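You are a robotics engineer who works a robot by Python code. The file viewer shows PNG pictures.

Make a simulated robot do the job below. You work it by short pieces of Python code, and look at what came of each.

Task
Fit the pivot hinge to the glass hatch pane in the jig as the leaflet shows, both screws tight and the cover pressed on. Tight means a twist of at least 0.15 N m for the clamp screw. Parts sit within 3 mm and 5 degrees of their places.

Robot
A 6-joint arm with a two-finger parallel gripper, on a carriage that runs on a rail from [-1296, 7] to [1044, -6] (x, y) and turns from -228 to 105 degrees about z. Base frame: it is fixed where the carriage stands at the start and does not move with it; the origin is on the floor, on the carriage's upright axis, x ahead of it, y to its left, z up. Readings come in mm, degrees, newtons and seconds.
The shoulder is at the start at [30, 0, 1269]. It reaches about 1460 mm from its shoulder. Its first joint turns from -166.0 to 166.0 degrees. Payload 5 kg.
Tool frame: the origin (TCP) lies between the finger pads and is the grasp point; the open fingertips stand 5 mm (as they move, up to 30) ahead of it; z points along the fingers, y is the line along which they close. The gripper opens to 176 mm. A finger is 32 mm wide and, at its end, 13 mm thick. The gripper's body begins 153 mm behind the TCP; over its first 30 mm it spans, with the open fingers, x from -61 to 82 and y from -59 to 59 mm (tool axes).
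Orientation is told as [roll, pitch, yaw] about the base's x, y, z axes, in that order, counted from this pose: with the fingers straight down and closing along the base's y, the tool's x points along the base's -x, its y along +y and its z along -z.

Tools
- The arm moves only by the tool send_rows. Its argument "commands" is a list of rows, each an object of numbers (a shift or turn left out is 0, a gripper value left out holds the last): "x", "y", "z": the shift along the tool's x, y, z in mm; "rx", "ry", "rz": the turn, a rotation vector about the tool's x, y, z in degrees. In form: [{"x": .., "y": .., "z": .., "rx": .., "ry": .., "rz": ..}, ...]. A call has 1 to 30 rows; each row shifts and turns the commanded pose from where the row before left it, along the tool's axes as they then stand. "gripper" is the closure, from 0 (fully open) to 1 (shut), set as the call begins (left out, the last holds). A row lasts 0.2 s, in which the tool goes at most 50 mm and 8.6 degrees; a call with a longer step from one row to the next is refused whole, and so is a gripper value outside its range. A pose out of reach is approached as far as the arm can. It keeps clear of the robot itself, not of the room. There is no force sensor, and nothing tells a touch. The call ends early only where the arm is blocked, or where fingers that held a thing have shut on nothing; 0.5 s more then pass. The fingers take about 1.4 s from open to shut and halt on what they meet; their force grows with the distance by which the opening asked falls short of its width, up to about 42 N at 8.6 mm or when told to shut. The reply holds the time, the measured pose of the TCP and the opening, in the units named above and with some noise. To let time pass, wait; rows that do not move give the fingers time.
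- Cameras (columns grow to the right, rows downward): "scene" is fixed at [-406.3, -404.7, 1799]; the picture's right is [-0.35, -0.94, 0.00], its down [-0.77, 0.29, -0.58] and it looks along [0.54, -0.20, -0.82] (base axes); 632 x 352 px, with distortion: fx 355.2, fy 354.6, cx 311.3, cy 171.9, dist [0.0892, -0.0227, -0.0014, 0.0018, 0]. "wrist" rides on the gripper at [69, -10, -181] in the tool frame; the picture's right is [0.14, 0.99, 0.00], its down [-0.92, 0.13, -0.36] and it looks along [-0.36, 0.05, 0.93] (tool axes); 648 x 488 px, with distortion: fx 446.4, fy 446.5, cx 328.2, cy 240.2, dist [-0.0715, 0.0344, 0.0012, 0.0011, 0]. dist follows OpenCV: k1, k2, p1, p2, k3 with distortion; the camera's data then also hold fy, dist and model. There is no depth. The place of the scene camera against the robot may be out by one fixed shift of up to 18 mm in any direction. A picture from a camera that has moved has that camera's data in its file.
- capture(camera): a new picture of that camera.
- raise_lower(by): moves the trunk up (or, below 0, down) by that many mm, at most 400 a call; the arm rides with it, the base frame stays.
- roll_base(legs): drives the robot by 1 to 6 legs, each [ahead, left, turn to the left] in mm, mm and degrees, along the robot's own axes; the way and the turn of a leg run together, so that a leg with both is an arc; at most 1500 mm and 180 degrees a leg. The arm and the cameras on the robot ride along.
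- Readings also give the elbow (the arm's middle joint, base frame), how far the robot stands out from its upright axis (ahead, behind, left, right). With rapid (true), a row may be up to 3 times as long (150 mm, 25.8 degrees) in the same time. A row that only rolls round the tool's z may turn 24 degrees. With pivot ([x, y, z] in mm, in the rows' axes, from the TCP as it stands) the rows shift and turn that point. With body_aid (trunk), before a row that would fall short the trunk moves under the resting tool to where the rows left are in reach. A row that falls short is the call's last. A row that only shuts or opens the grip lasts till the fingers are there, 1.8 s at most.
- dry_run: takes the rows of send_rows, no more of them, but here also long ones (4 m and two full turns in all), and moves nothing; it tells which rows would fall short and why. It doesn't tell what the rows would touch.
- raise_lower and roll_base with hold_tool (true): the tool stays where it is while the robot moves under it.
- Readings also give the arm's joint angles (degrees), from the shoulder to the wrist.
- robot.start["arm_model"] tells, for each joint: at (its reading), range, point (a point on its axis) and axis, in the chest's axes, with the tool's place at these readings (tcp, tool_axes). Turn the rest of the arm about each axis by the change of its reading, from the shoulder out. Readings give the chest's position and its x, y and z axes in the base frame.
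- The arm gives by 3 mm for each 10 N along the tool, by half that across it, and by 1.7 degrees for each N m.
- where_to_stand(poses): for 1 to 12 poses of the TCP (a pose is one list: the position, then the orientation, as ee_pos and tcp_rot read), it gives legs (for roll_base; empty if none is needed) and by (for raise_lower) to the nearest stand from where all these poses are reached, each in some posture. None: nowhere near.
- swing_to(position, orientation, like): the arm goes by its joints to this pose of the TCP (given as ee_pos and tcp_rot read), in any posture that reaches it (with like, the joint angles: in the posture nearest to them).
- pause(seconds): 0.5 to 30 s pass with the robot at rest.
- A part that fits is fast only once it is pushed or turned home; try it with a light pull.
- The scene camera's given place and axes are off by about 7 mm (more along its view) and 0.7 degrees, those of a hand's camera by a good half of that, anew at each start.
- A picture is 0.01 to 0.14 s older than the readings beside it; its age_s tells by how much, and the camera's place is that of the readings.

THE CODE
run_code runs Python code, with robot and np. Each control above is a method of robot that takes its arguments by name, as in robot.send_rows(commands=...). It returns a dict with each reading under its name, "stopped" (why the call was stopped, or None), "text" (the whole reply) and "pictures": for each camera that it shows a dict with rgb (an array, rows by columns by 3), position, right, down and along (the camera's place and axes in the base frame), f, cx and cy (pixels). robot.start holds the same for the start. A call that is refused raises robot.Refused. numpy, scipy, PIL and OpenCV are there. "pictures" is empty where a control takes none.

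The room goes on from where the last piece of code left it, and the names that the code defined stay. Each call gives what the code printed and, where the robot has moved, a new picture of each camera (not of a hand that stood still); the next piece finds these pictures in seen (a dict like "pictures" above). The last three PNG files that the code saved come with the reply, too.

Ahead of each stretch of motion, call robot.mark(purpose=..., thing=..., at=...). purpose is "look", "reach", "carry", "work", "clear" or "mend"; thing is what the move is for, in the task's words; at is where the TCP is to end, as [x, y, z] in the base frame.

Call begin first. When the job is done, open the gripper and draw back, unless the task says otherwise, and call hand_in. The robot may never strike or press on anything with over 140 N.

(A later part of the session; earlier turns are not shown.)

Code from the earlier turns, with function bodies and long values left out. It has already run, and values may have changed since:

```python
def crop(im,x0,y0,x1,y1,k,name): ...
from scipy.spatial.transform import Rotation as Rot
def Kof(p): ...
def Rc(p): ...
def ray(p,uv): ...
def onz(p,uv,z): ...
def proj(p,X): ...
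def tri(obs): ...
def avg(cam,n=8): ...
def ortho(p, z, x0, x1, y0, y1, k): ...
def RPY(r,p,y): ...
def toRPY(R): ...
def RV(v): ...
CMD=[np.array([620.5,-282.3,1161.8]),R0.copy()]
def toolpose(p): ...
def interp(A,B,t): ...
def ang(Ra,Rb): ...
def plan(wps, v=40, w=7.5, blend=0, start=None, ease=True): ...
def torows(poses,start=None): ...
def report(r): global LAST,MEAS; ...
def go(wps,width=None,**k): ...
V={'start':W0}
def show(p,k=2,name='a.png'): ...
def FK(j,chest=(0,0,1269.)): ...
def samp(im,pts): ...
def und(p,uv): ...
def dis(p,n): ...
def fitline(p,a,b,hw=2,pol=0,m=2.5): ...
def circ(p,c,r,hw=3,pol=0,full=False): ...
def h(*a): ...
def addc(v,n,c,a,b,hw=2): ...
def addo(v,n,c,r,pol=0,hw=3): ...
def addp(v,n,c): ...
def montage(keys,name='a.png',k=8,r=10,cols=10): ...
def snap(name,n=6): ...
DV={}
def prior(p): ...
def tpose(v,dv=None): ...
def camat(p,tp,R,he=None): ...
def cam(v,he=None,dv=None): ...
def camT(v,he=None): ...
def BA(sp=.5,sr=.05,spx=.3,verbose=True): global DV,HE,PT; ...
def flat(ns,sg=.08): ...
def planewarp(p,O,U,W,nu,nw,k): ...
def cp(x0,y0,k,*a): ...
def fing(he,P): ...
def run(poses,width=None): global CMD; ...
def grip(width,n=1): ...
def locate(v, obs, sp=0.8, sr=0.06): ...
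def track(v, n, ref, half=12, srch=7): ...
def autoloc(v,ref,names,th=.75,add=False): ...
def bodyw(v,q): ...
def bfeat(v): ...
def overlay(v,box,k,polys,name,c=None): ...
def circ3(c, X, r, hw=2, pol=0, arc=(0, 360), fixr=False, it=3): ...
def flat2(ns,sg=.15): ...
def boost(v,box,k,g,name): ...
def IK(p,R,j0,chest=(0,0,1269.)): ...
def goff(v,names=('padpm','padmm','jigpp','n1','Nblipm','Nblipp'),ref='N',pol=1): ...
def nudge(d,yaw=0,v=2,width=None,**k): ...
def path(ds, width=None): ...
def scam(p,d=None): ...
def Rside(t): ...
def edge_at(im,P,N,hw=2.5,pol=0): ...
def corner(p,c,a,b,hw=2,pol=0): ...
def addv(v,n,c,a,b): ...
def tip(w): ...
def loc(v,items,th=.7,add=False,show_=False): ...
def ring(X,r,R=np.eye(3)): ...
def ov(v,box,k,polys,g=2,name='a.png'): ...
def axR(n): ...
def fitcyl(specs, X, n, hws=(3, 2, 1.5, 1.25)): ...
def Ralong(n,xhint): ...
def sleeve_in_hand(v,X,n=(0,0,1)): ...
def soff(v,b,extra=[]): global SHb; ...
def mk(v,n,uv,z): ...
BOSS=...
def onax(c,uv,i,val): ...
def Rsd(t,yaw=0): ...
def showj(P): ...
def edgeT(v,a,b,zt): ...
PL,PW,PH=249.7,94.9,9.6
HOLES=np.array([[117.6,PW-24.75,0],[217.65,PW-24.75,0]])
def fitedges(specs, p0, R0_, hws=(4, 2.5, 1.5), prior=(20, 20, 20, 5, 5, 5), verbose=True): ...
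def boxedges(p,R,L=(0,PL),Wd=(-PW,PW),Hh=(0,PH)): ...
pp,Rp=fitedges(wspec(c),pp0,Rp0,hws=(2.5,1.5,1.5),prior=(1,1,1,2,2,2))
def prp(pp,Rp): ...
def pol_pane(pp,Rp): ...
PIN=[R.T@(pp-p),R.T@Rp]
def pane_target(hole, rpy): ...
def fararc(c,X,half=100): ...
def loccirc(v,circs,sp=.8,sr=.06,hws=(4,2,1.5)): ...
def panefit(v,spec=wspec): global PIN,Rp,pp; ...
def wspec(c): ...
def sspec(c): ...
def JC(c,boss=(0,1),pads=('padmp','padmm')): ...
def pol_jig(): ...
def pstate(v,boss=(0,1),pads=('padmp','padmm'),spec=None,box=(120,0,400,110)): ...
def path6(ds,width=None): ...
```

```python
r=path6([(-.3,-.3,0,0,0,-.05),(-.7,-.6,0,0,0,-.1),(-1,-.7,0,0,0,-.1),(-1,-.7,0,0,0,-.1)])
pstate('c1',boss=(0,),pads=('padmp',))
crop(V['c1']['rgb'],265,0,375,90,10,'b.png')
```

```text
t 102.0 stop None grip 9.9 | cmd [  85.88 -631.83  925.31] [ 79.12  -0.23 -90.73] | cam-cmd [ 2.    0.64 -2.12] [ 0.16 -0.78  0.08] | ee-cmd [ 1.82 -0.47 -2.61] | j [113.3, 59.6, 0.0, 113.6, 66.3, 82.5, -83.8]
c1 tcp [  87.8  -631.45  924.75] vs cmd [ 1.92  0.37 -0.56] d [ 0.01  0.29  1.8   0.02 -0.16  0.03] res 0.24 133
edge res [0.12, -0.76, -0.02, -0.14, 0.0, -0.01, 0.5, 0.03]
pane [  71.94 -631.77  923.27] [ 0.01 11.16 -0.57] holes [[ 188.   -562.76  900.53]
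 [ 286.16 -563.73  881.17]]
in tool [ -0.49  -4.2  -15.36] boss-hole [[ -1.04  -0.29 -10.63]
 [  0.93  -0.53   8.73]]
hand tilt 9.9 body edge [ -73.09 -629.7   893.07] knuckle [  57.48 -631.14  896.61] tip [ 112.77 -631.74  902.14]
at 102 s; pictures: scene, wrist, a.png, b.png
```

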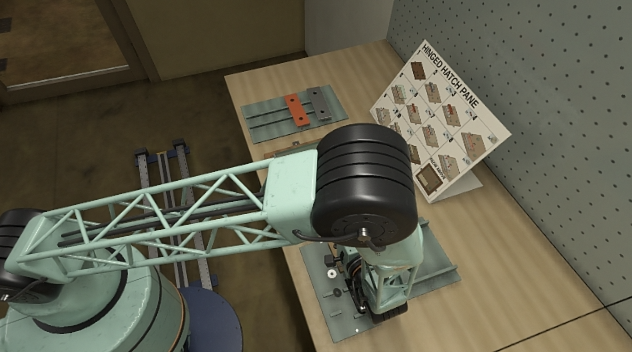

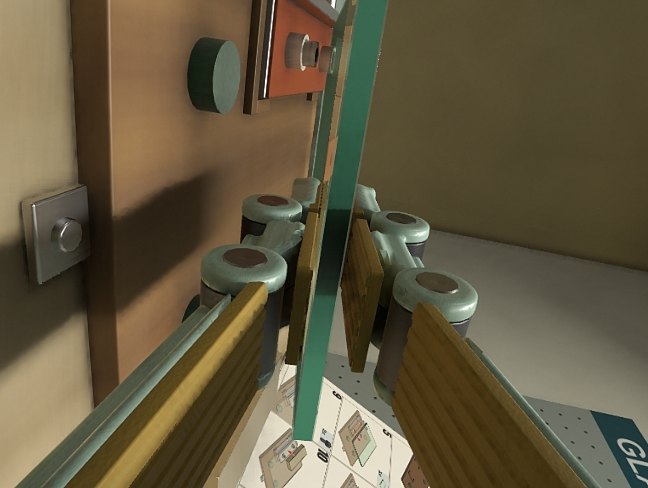

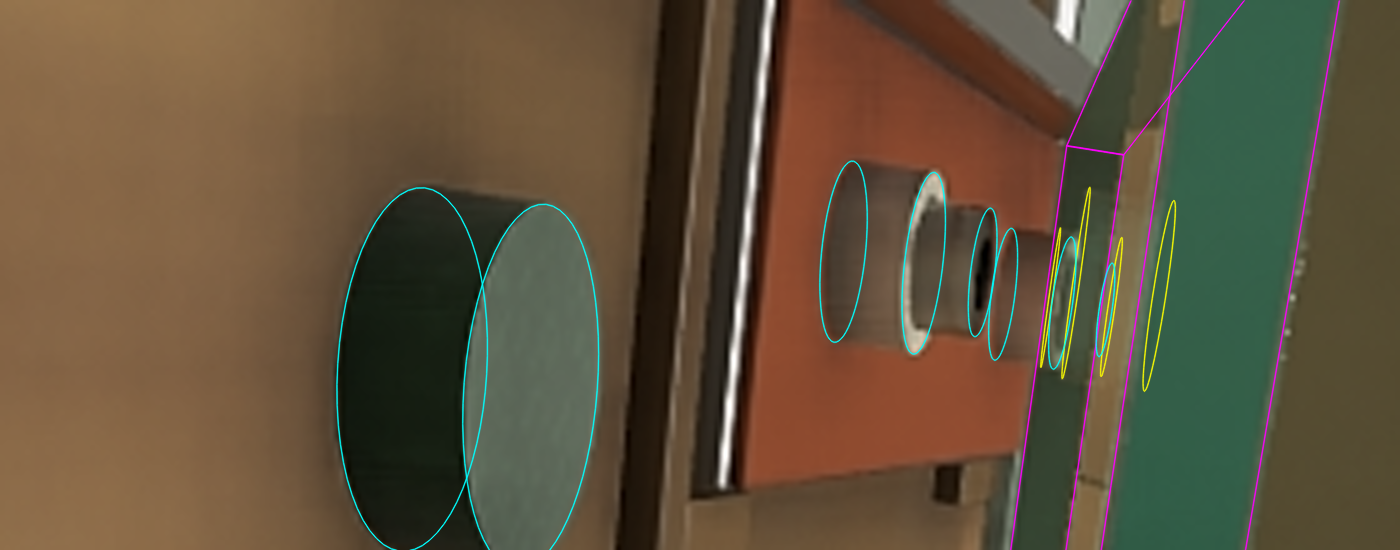

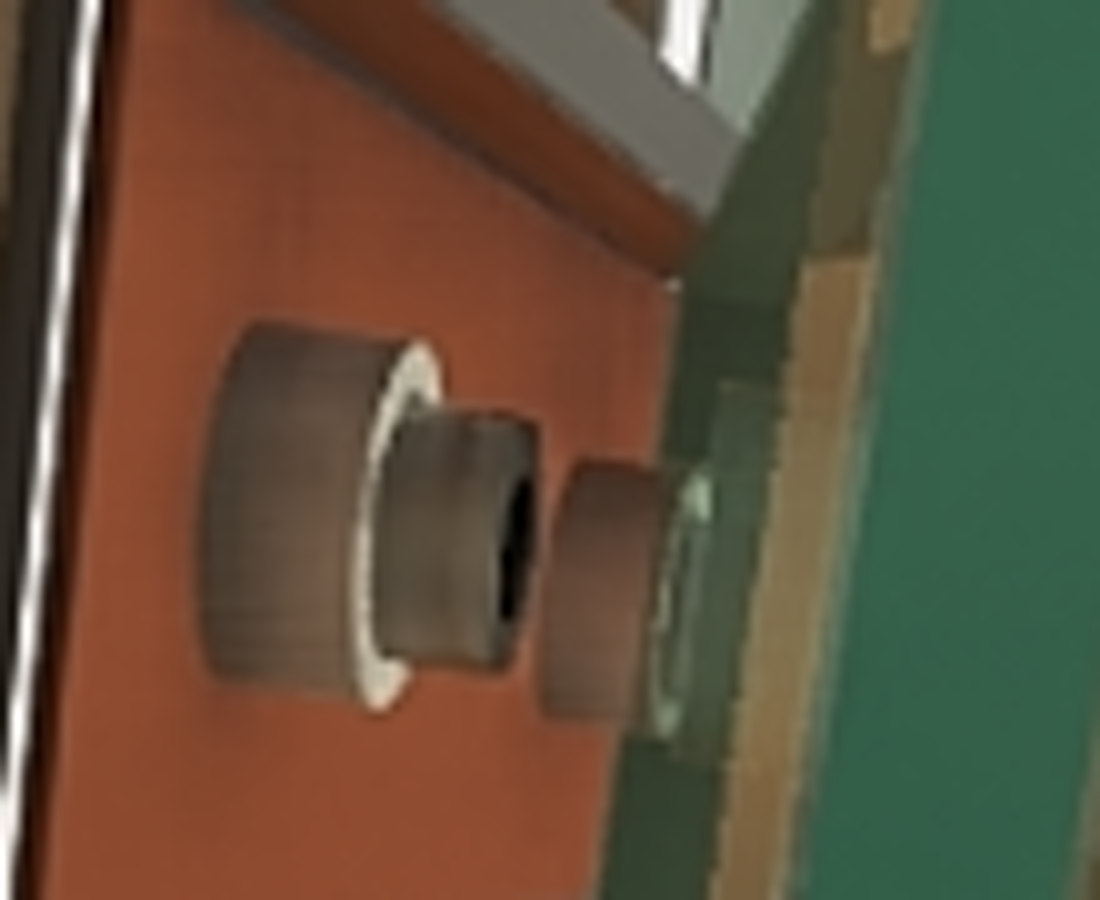

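```python
OFF=np.array([1.9,.4,-.5]);YAWP=-.73
def edgepose(E,tg,w,zt):
    R=Rsd(tg,YAWP)@RV([0,0,-.23]);return [np.array(E)-R@[-.45,-w/2,zt]-OFF,R]
print(edgepose(pp,10.88,9.9,-15.4)[0],CMD[0],toRPY(edgepose(pp,10.88,9.9,-15.4)[1]))
def Eof(tp_,xh=286.3,y=-631.8): return np.array([xh-.7-217.65*np.cos(np.radians(tp_)),y,874+249.7*np.sin(np.radians(tp_))])
P=[edgepose(Eof(a),b,w,-15.4) for a,b,w in[(11.2,11,9.9),(10.8,11.6,16),(10.2,12.5,24),(9.6,13.6,24),(9,14.8,24),(8.4,16,24),(7.9,17,24),(7.6,17.6,24)]]
print(np.array([p for p,R in P]))
r=run(P,width=24)
snap('c2',10);DV['c2']=np.array([1,0,1.5,0,-.15,0]);loccirc('c2',JC(cam('c2'),(0,),('padmp',)),sp=1.5,sr=.12)
show(V['c2']);crop(V['c2']['rgb'],265,0,425,90,9,'b.png')
```

```text
[  86.1  -631.91  925.72] [  85.88 -631.83  925.31] [ 79.12  -0.23 -90.69]
[[  86.26 -631.93  924.92]
 [  86.6  -631.93  926.03]
 [  87.13 -631.93  927.1 ]
 [  86.89 -631.93  924.18]
 [  86.69 -631.93  921.23]
 [  86.5  -631.93  918.27]
 [  86.36 -631.93  915.79]
 [  86.27 -631.94  914.3 ]]
t 104.1 stop None grip 25.3 | cmd [  86.27 -631.94  914.3 ] [ 72.4   -0.22 -90.66] | cam-cmd [ 0.45  0.47 -1.25] [ 0.33 -0.01 -0.01] | ee-cmd [ 0.53  2.44 -0.3 ] | j [112.6, 56.7, 0.0, 115.2, 66.0, 75.5, -82.3]
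c2 tcp [  87.69 -630.39  913.81] vs cmd [ 1.41  1.54 -0.49] d [ 0.92  0.09  0.29  0.02 -0.11  0.03] res 0.23 122
at 104 s; pictures: scene, wrist, a.png, b.png
```

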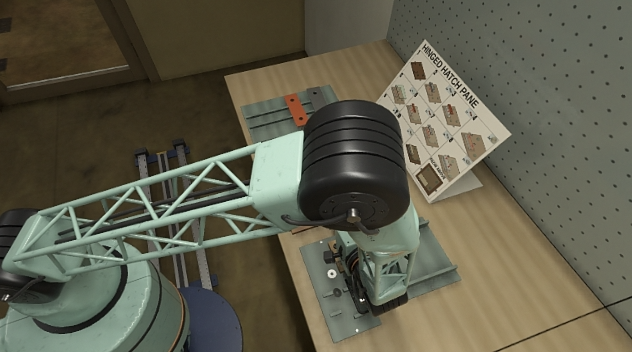

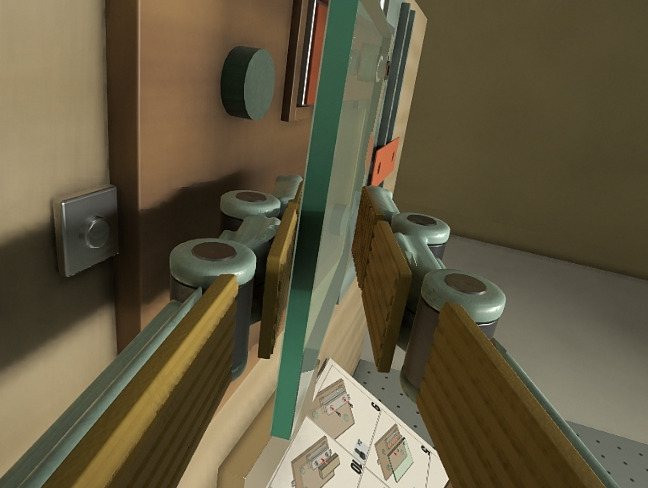

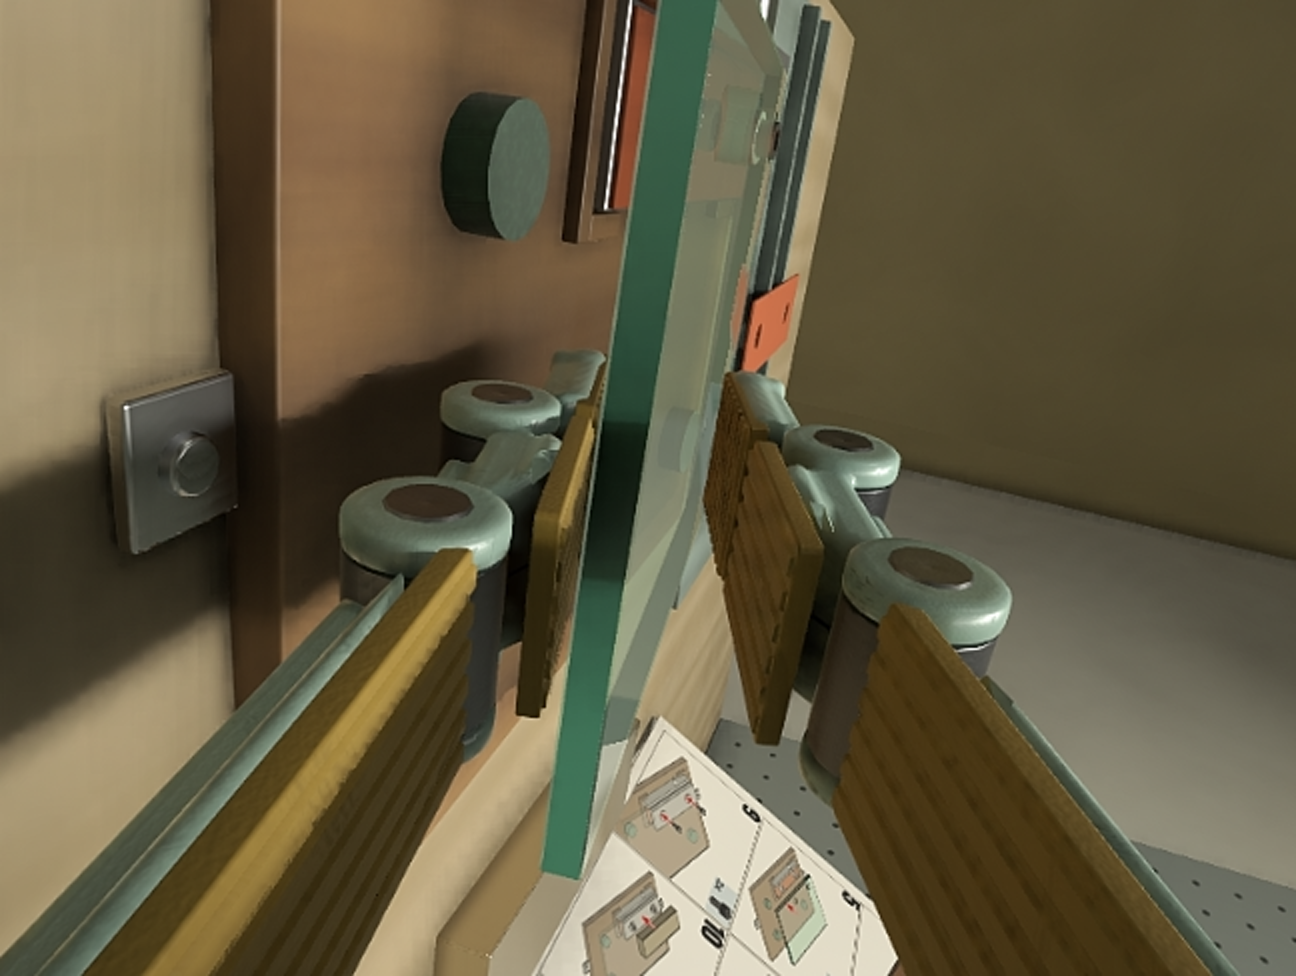

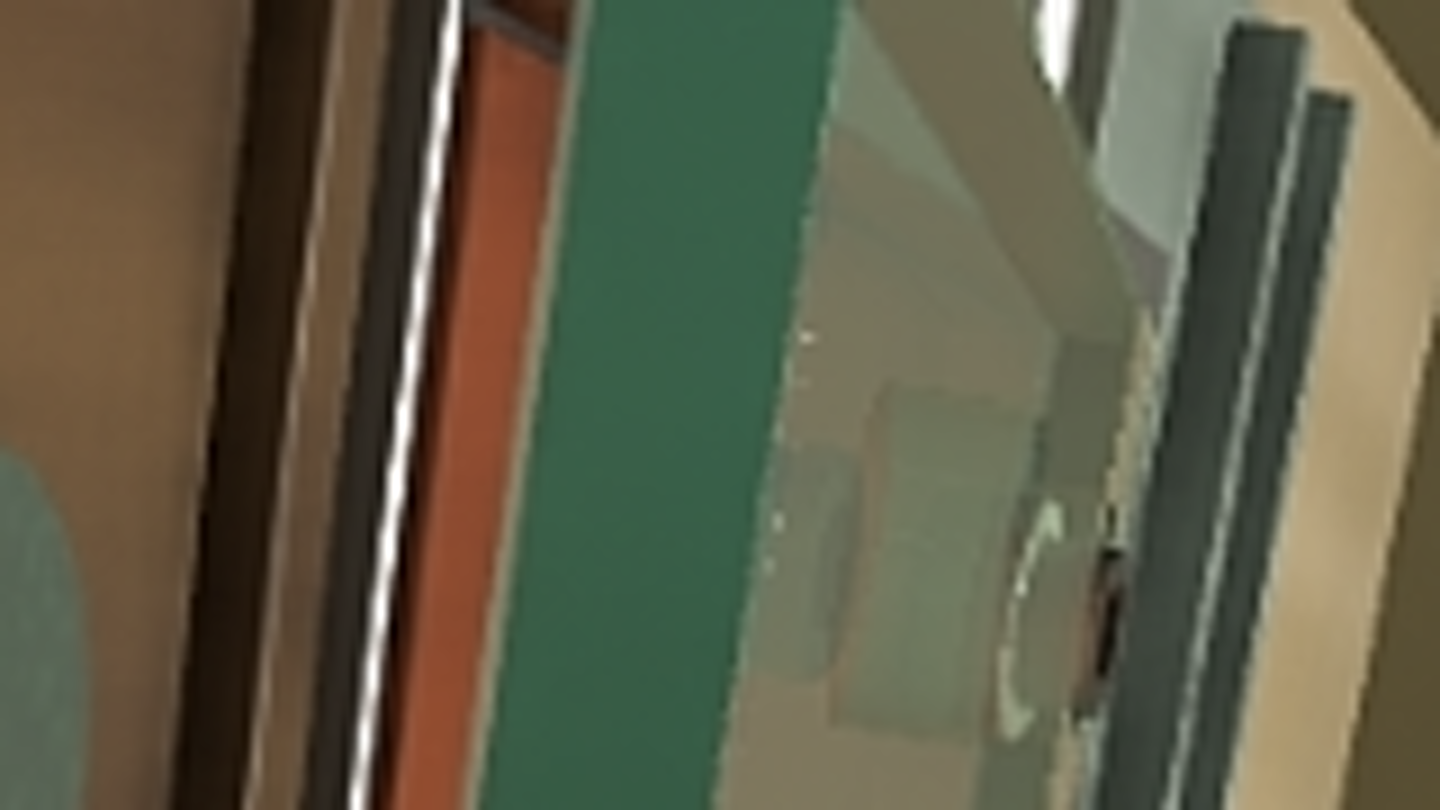

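```python
def wspec2(c): return [(c,(0,22,0),(0,80,0),.5,0),(c,(0,-10,PH),(0,80,PH),.7,0),(c,(0,-90,0),(0,-62,0),.5,0),(c,(0,-90,PH),(0,-20,PH),.7,0),(c,(0,-PW,1.5),(0,-PW,PH-1.5),1,0),(c,(PL,5,PH),(PL,55,PH),1,0),(c,(170,PW,PH),(PL-10,PW,PH),.4,0),(c,(150,PW,0),(PL-10,PW,0),.4,0),(c,(PL,PW,2),(PL,PW,PH-2),1,0)]
def pstate2(v,guess,new=True):
    global pp,Rp,PIN
    if new: snap(v,14)
    DV[v]=np.array([1,0,1,0,-.13,0]);loccirc(v,JC(cam(v),(),('padmp',)),sp=1.5,sr=.1)
    p,R=tpose(v);pp,Rp=fitedges(wspec2(cam(v)),guess[0],guess[1],hws=(3.5,2,1.5,1.5),prior=(1.5,1.5,2,1,1,1));prp(pp,Rp);PIN=[R.T@(pp-p),R.T@Rp];w=V[v]['grip']/2
    print('in tool',PIN[0],'boss-hole',BOSS-(HOLES@Rp.T+pp),'far edge',pp+Rp@[PL,70,0])
    print('hand tilt %.1f'%np.degrees(np.arcsin(-R[2,2])),'body edge',p+R@[0,-59,-153],'knuckle',p+R@[0,-w-28,-25],'tip',p+R@[0,-w-13,28.5])
    overlay(v,(205,0,445,130),6,pol_pane(pp,Rp)+pol_jig(),'a.png')
    im=V[v]['rgb'][0:120,330:450].astype(float);im=np.clip((im-80)*3,0,255).astype(np.uint8);crop(im,0,0,120,120,8,'b.png')
def Rp_(t,y=-.7): return Rot.from_euler('xyz',[0,t,y],degrees=True).as_matrix()
p,R=tpose('c2');pstate2('c2',(p+R@[-.5,-12.5,-15.4],Rp_(7.5,-.9)),new=False)
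```

```text
c2 tcp [  88.34 -630.42  913.5 ] vs cmd [ 2.07  1.52 -0.8 ] d [ 1.58  0.07 -0.02 -0.   -0.01 -0.01] res 0.13 83
edge res [0.78, -0.35, 0.25, -0.26, 0.0, -0.0, -0.77, 1.24, 0.04]
pane [  70.85 -630.8   904.86] [ 0.3   6.83 -0.69] holes [[ 188.49 -562.06  891.23]
 [ 287.82 -563.26  879.33]]
in tool [ -0.61 -13.52 -14.06] boss-hole [[-1.53 -1.   -1.33]
 [-0.74 -1.   10.57]] far edge [ 319.64 -563.79  875.51]
hand tilt 17.6 body edge [ -75.32 -628.45  903.5 ] knuckle [  52.23 -629.92  882.31] tip [ 107.76 -630.58  880.44]
at 104 s; pictures: a.png, b.png
```

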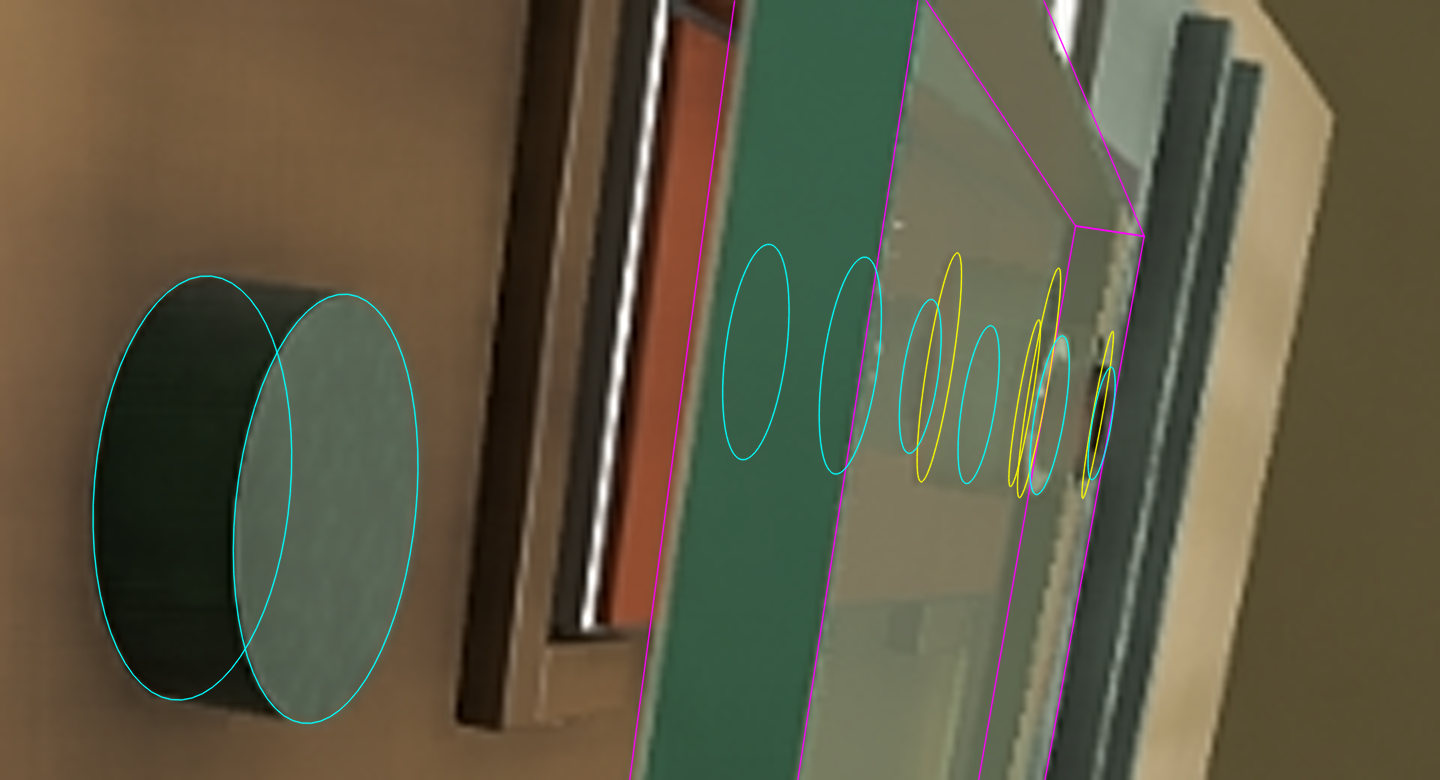

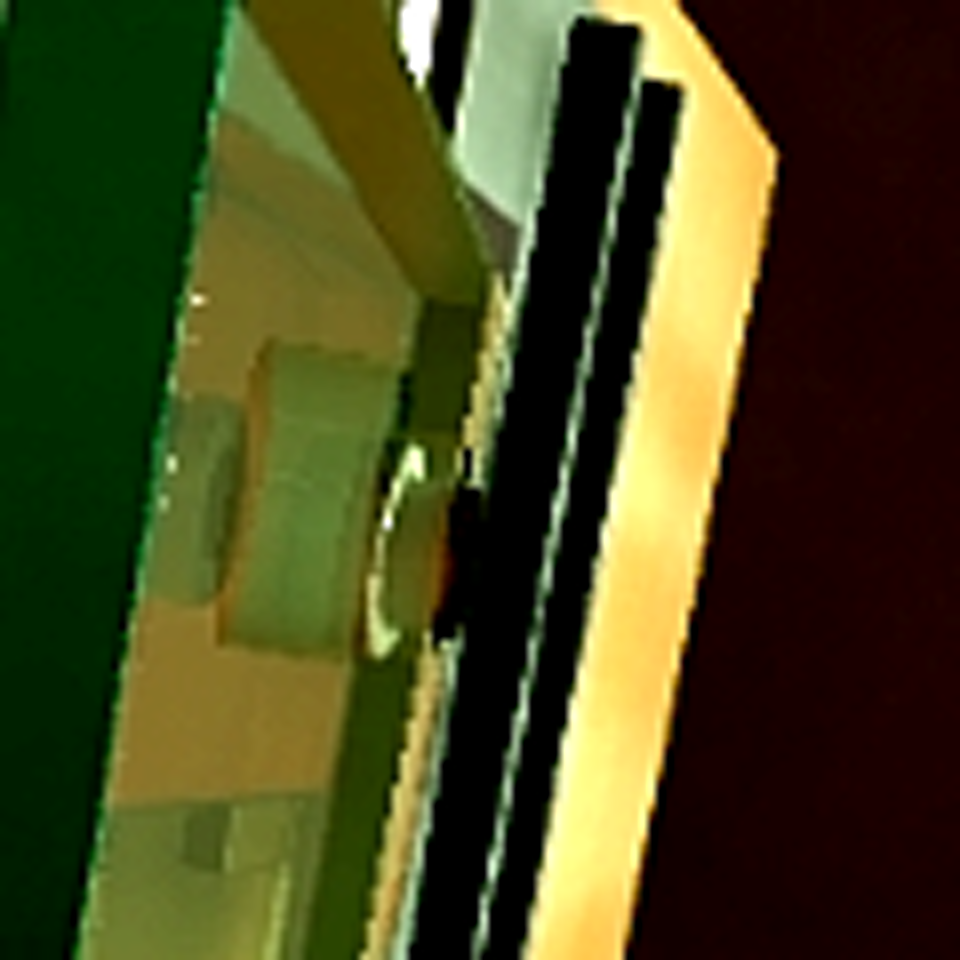

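```python
def wspec2(c): return [(c,(0,22,0),(0,80,0),.5,0),(c,(0,-10,PH),(0,80,PH),.7,0),(c,(0,-90,0),(0,-62,0),.5,0),(c,(0,-90,PH),(0,-20,PH),.7,0),(c,(0,-PW,1.5),(0,-PW,PH-1.5),1,0),(c,(PL,25,PH),(PL,55,PH),1,-1),(c,(170,PW,PH),(PL-10,PW,PH),.4,0),(c,(150,PW,0),(PL-10,PW,0),.4,0),(c,(PL,PW,2),(PL,PW,PH-2),1,0)]
r=path([(-.1,-.6,-.5),(-.3,-1.2,-2),(-.6,-1.4,-5),(-.9,-1.4,-8),(-1.1,-1.4,-10),(-1.2,-1.4,-11)])
def guess(v,zt=-14.8):
    DV[v]=np.array([1.3,0,.5,0,0,0]);p,R=tpose(v);E=p+R@[-.5,-V[v]['grip']/2-.4,zt];return E,Rp_(np.degrees(np.arcsin((E[2]-873.5)/PL)),np.degrees((-633.6-E[1])/217))
snap('c3',14);pstate2('c3',guess('c3'),new=False)
```

```text
t 105.5 stop None grip 25.3 | cmd [  85.07 -633.34  903.3 ] [ 72.4   -0.22 -90.66] | cam-cmd [ 1.88  1.08 -2.34] [0.36 0.05 0.05] | ee-cmd [ 0.63  1.94 -3.3 ] | j [112.5, 57.9, 0.0, 114.5, 66.0, 75.4, -82.7]
c3 tcp [  87.83 -632.57  901.73] vs cmd [ 2.76  0.76 -1.57] d [ 1.5  -0.74  1.25 -0.   -0.02 -0.01] res 0.14 83
edge res [0.5, -0.5, 0.52, -0.23, -0.03, -0.07, -0.29, -0.67, 0.05]
pane [  69.49 -631.98  893.26] [ 0.07  4.93 -0.39] holes [[ 187.13 -562.63  883.24]
 [ 286.81 -563.31  874.65]]
in tool [  0.37 -13.64 -14.92] boss-hole [[-0.17 -0.42  6.66]
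 [ 0.28 -0.95 15.25]] far edge [ 318.74 -563.68  871.89]
hand tilt 17.6 body edge [ -75.84 -630.78  891.84] knuckle [  51.7  -632.11  870.56] tip [ 107.23 -632.7   868.66]
at 106 s; pictures: scene, wrist, a.png, b.png
```

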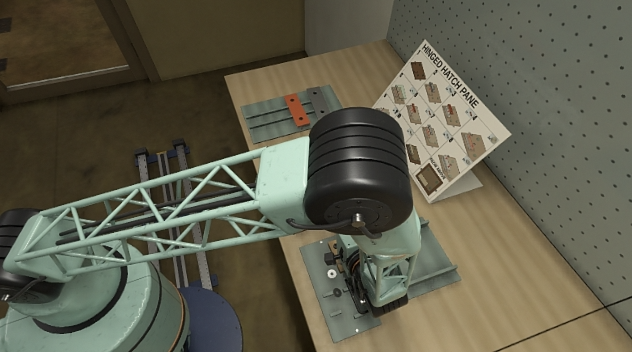

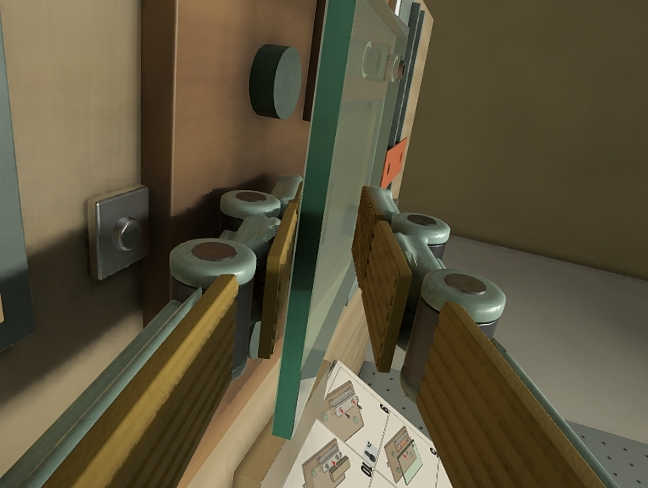

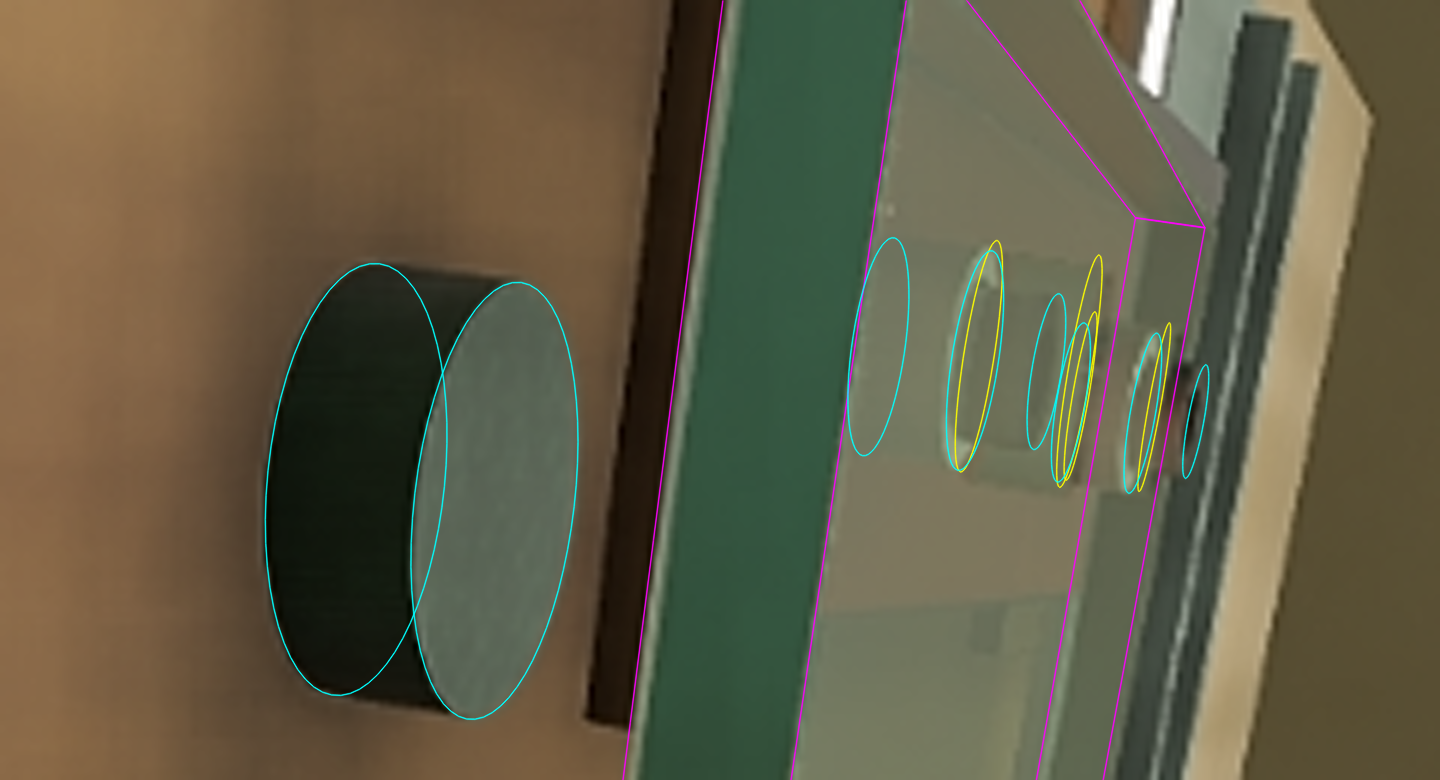

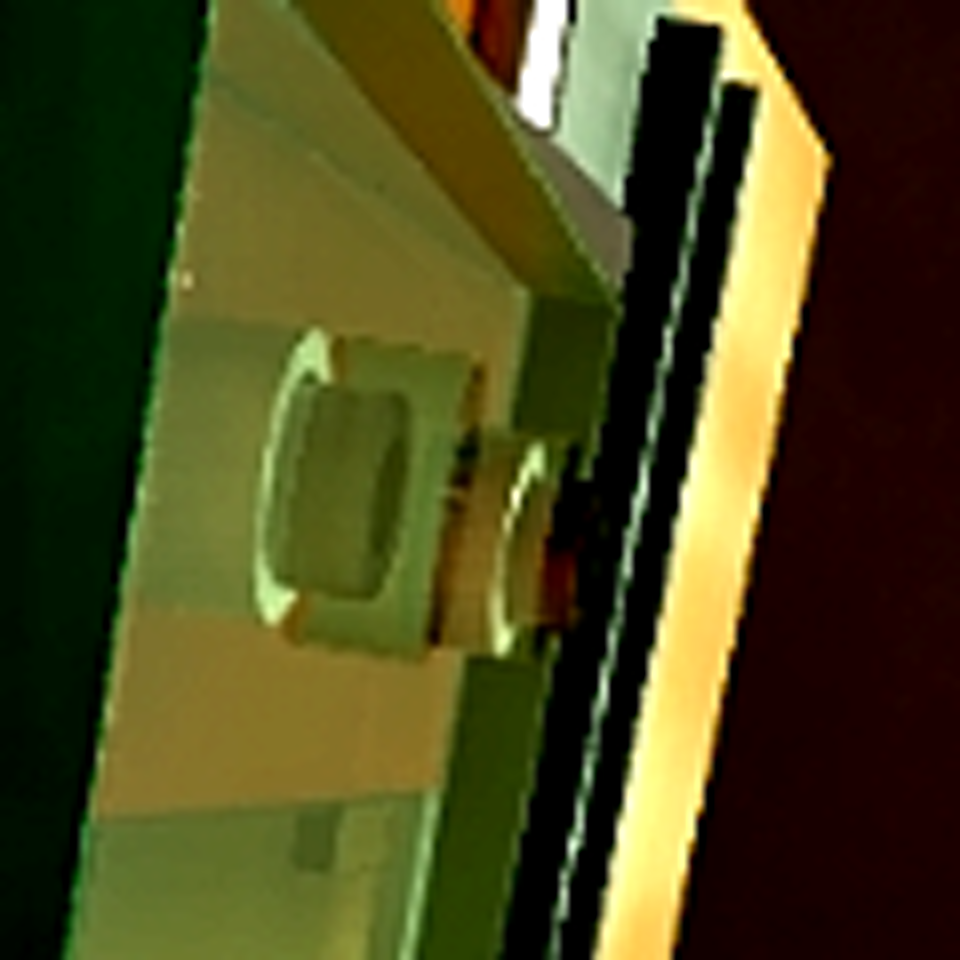

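```python
r=path([(0,.3,-.3),(-.1,.5,-1.3),(-.2,.5,-2.5),(-.3,.5,-3.7),(-.35,.5,-4.8)])
snap('c4',14);pstate2('c4',guess('c4'),new=False)
```

```text
t 106.7 stop None grip 24.8 | cmd [  84.72 -632.84  898.5 ] [ 72.4   -0.22 -90.66] | cam-cmd [ 0.85  0.95 -1.72] [0.37 0.   0.03] | ee-cmd [ 1.38 -1.16 -1.9 ] | j [112.5, 58.2, 0.0, 114.3, 66.1, 75.3, -82.9]
c4 tcp [  87.28 -632.77  898.04] vs cmd [ 2.56  0.07 -0.46] d [ 1.44  0.17  1.35 -0.   -0.03 -0.01] res 0.24 83
edge res [0.73, -0.52, 0.47, -0.15, 0.02, -0.14, -0.49, -0.99, 0.01]
pane [  69.37 -632.8   889.58] [ 0.06  3.98 -0.21] holes [[ 186.95 -563.09  881.48]
 [ 286.75 -563.46  874.53]]
in tool [ -0.25 -13.48 -14.52] boss-hole [[ 0.01  0.03  8.42]
 [ 0.33 -0.8  15.37]] far edge [ 318.73 -563.73  872.31]
hand tilt 17.6 body edge [ -76.38 -630.94  887.99] knuckle [  51.25 -632.29  867.08] tip [ 106.78 -632.9   865.22]
at 107 s; pictures: scene, wrist, a.png, b.png
```

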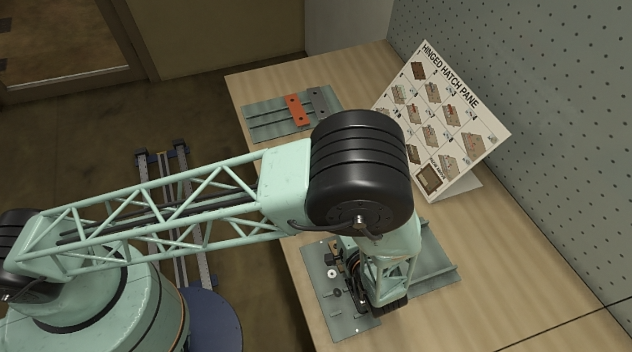

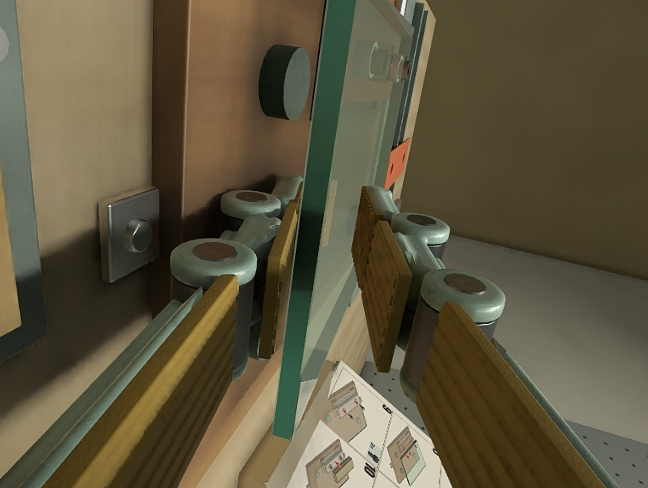

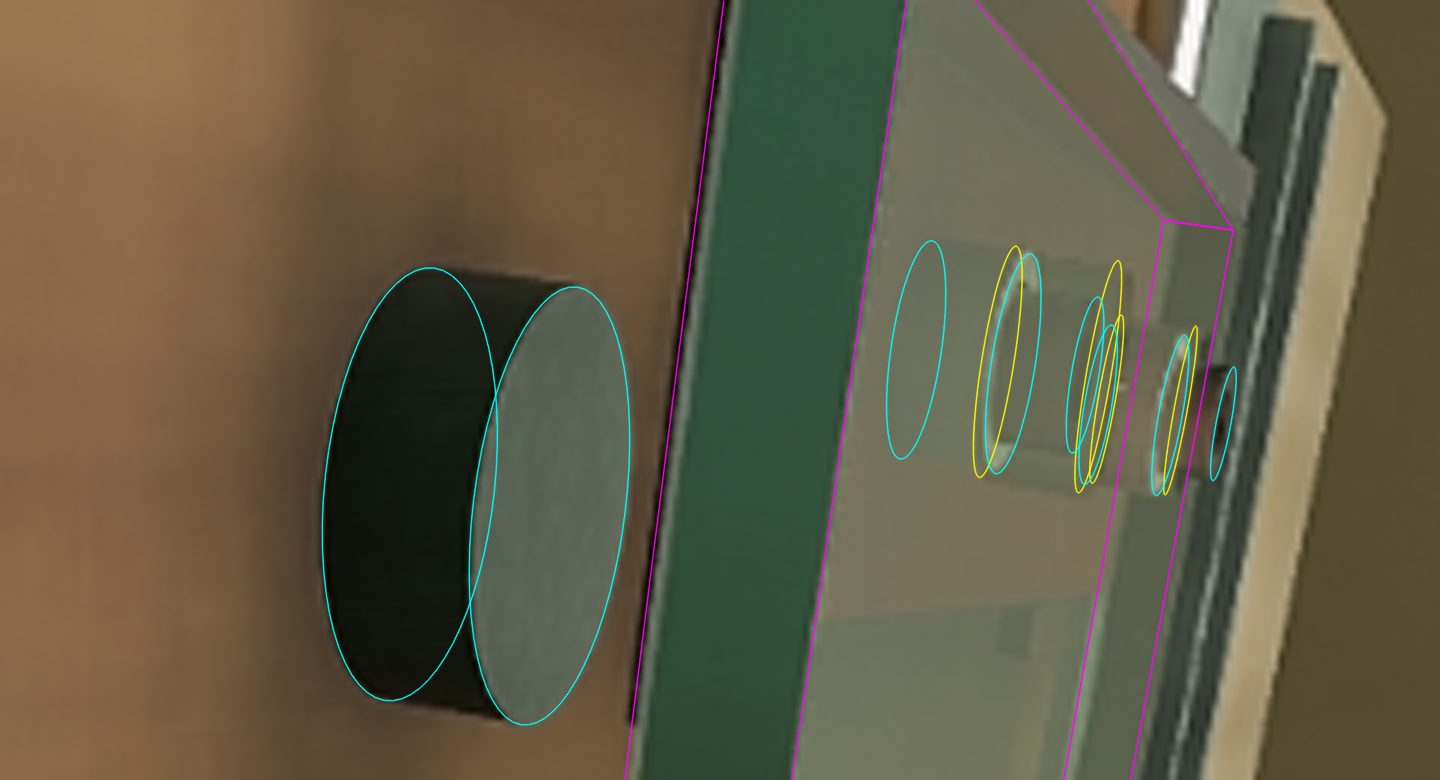

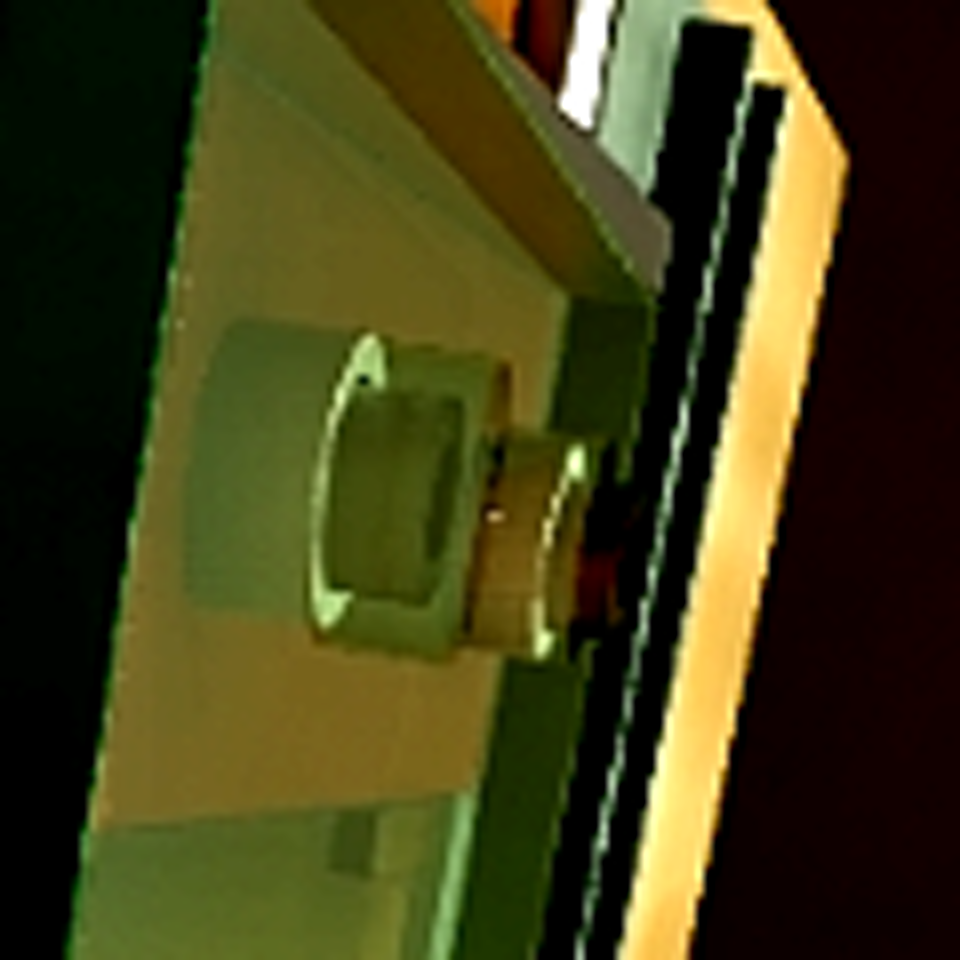

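```python
def pathp(ds,piv,width=None):
    # shifts of, and turns about, a point given in the tool frame
    p,R=CMD[0].copy(),CMD[1].copy();q=p+R@piv
    return run([[q+np.array(d[:3],float)-RV(d[3:])@R@piv,RV(d[3:])@R] for d in ds],width)
r=pathp([(0,.2,-.8,0,0,0),(-1.5,.3,-.9,0,0,0),(-4.5,.3,-.9,0,.1,0),(-8.5,.3,-.8,0,.3,0),(-13,.3,-.7,0,.5,0),(-17,.3,-.6,0,.7,0),(-19,.3,-.6,0,.8,0)],np.array([0,-25.4,28.5]))
snap('c5',14);pstate2('c5',guess('c5',4),new=False)
```

```text
t 108.8 stop None grip 24.5 | cmd [  66.18 -632.54  898.17] [ 71.6   -0.23 -90.66] | cam-cmd [ 2.26  0.8  -1.15] [ 0.39 -0.39 -0.22] | ee-cmd [ 4.02  0.94 -1.07] | j [113.8, 58.1, 0.0, 113.8, 64.9, 75.2, -82.2]
c5 tcp [  70.59 -632.32  897.6 ] vs cmd [ 4.41  0.21 -0.58] d [ 1.27 -0.66  0.54 -0.01 -0.   -0.01] res 0.14 71
edge res [1.34, -0.13, 0.9, -0.11, 0.09, -0.0, -0.37, -0.8, 0.07]
pane [  70.66 -631.48  884.23] [ 0.1   2.81 -0.55] holes [[ 188.79 -562.47  878.58]
 [ 288.72 -563.43  873.67]]
in tool [  0.81 -12.7    4.18] boss-hole [[-1.83 -0.59 11.32]
 [-1.63 -0.82 16.24]] far edge [ 320.73 -563.89  872.09]
hand tilt 18.0 body edge [ -93.13 -629.77  888.79] knuckle [  34.38 -631.68  867.05] tip [  89.89 -632.53  864.77]
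at 109 s; pictures: scene, wrist, a.png, b.png
```

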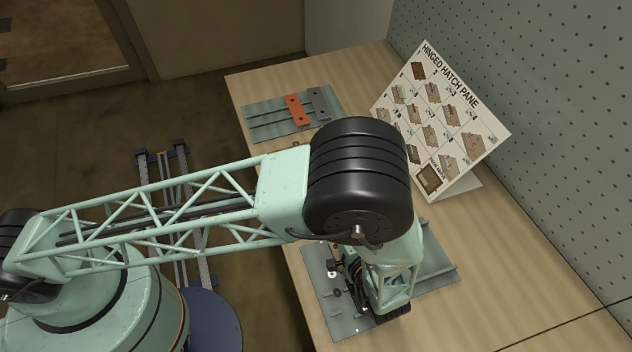

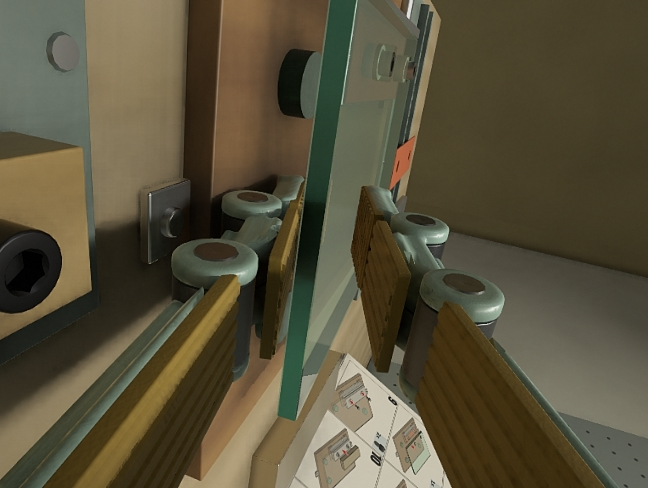

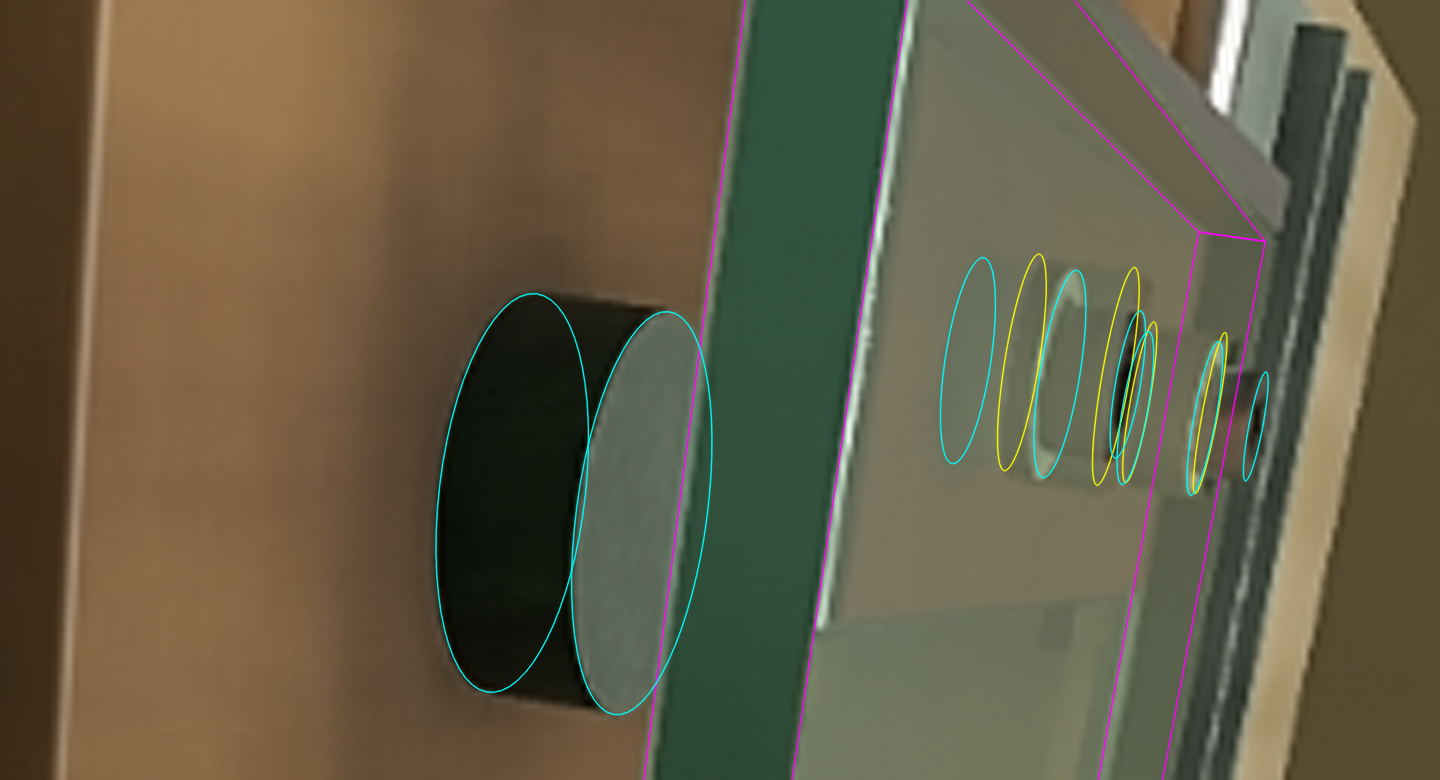

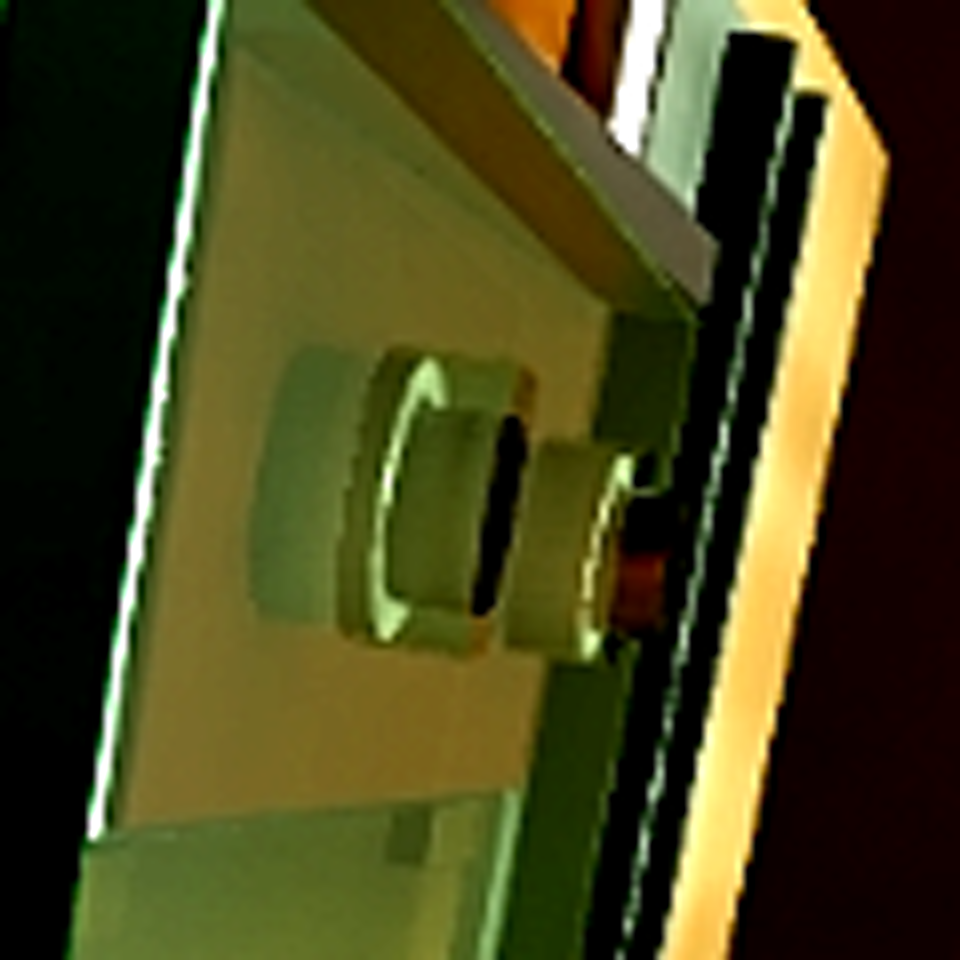

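```python
r=pathp([(-1.5,0,0,0,.4,0),(-5,0,0,0,1,0),(-10,0,0,0,1.6,0),(-15,0,0,0,2.2,0),(-19.5,0,0,0,2.6,0),(-23,0,0,0,3,0),(-26,0,0,0,3.2,0),(-29,0,0,0,3.4,0),(-33,0,.3,0,3.6,0),(-38,0,1.5,0,3.8,0),(-42,0,4,0,4,0)],np.array([0,-25.4,28.5]))
snap('c6',10);pstate2('c6',(np.array([68,-632.3,873.5]),Rp_(0,-.6)),new=False)
```

```text
t 111.4 stop None grip 24.5 | cmd [  26.54 -632.54  903.42] [ 67.6   -0.27 -90.64] | cam-cmd [ 1.68  3.01 -1.73] [0.21 0.22 0.01] | ee-cmd [ 2.26  0.64 -1.32] | j [116.2, 55.8, 0.0, 112.8, 60.8, 72.6, -79.5]
c6 tcp [  29.68 -632.01  902.55] vs cmd [ 3.14  0.52 -0.87] d [ 1.17 -1.3   0.66 -0.    0.   -0.01] res 0.34 70
edge res [0.4, -0.12, 1.26, -0.12, 0.0, 0.01, 0.62, 0.55, -0.01]
pane [  66.22 -634.16  872.86] [0.76 0.19 0.82] holes [[ 182.82 -562.35  873.39]
 [ 282.85 -560.92  873.05]]
in tool [ -1.71 -13.34  45.17] boss-hole [[ 4.15 -0.71 16.51]
 [ 4.23 -3.33 16.85]] far edge [ 314.9  -560.62  872.94]
hand tilt 22.6 body edge [-134.23 -630.18  906.95] knuckle [  -8.88 -631.61  875.02] tip [  46.27 -632.24  868.28]
at 111 s; pictures: scene, wrist, a.png, b.png
```

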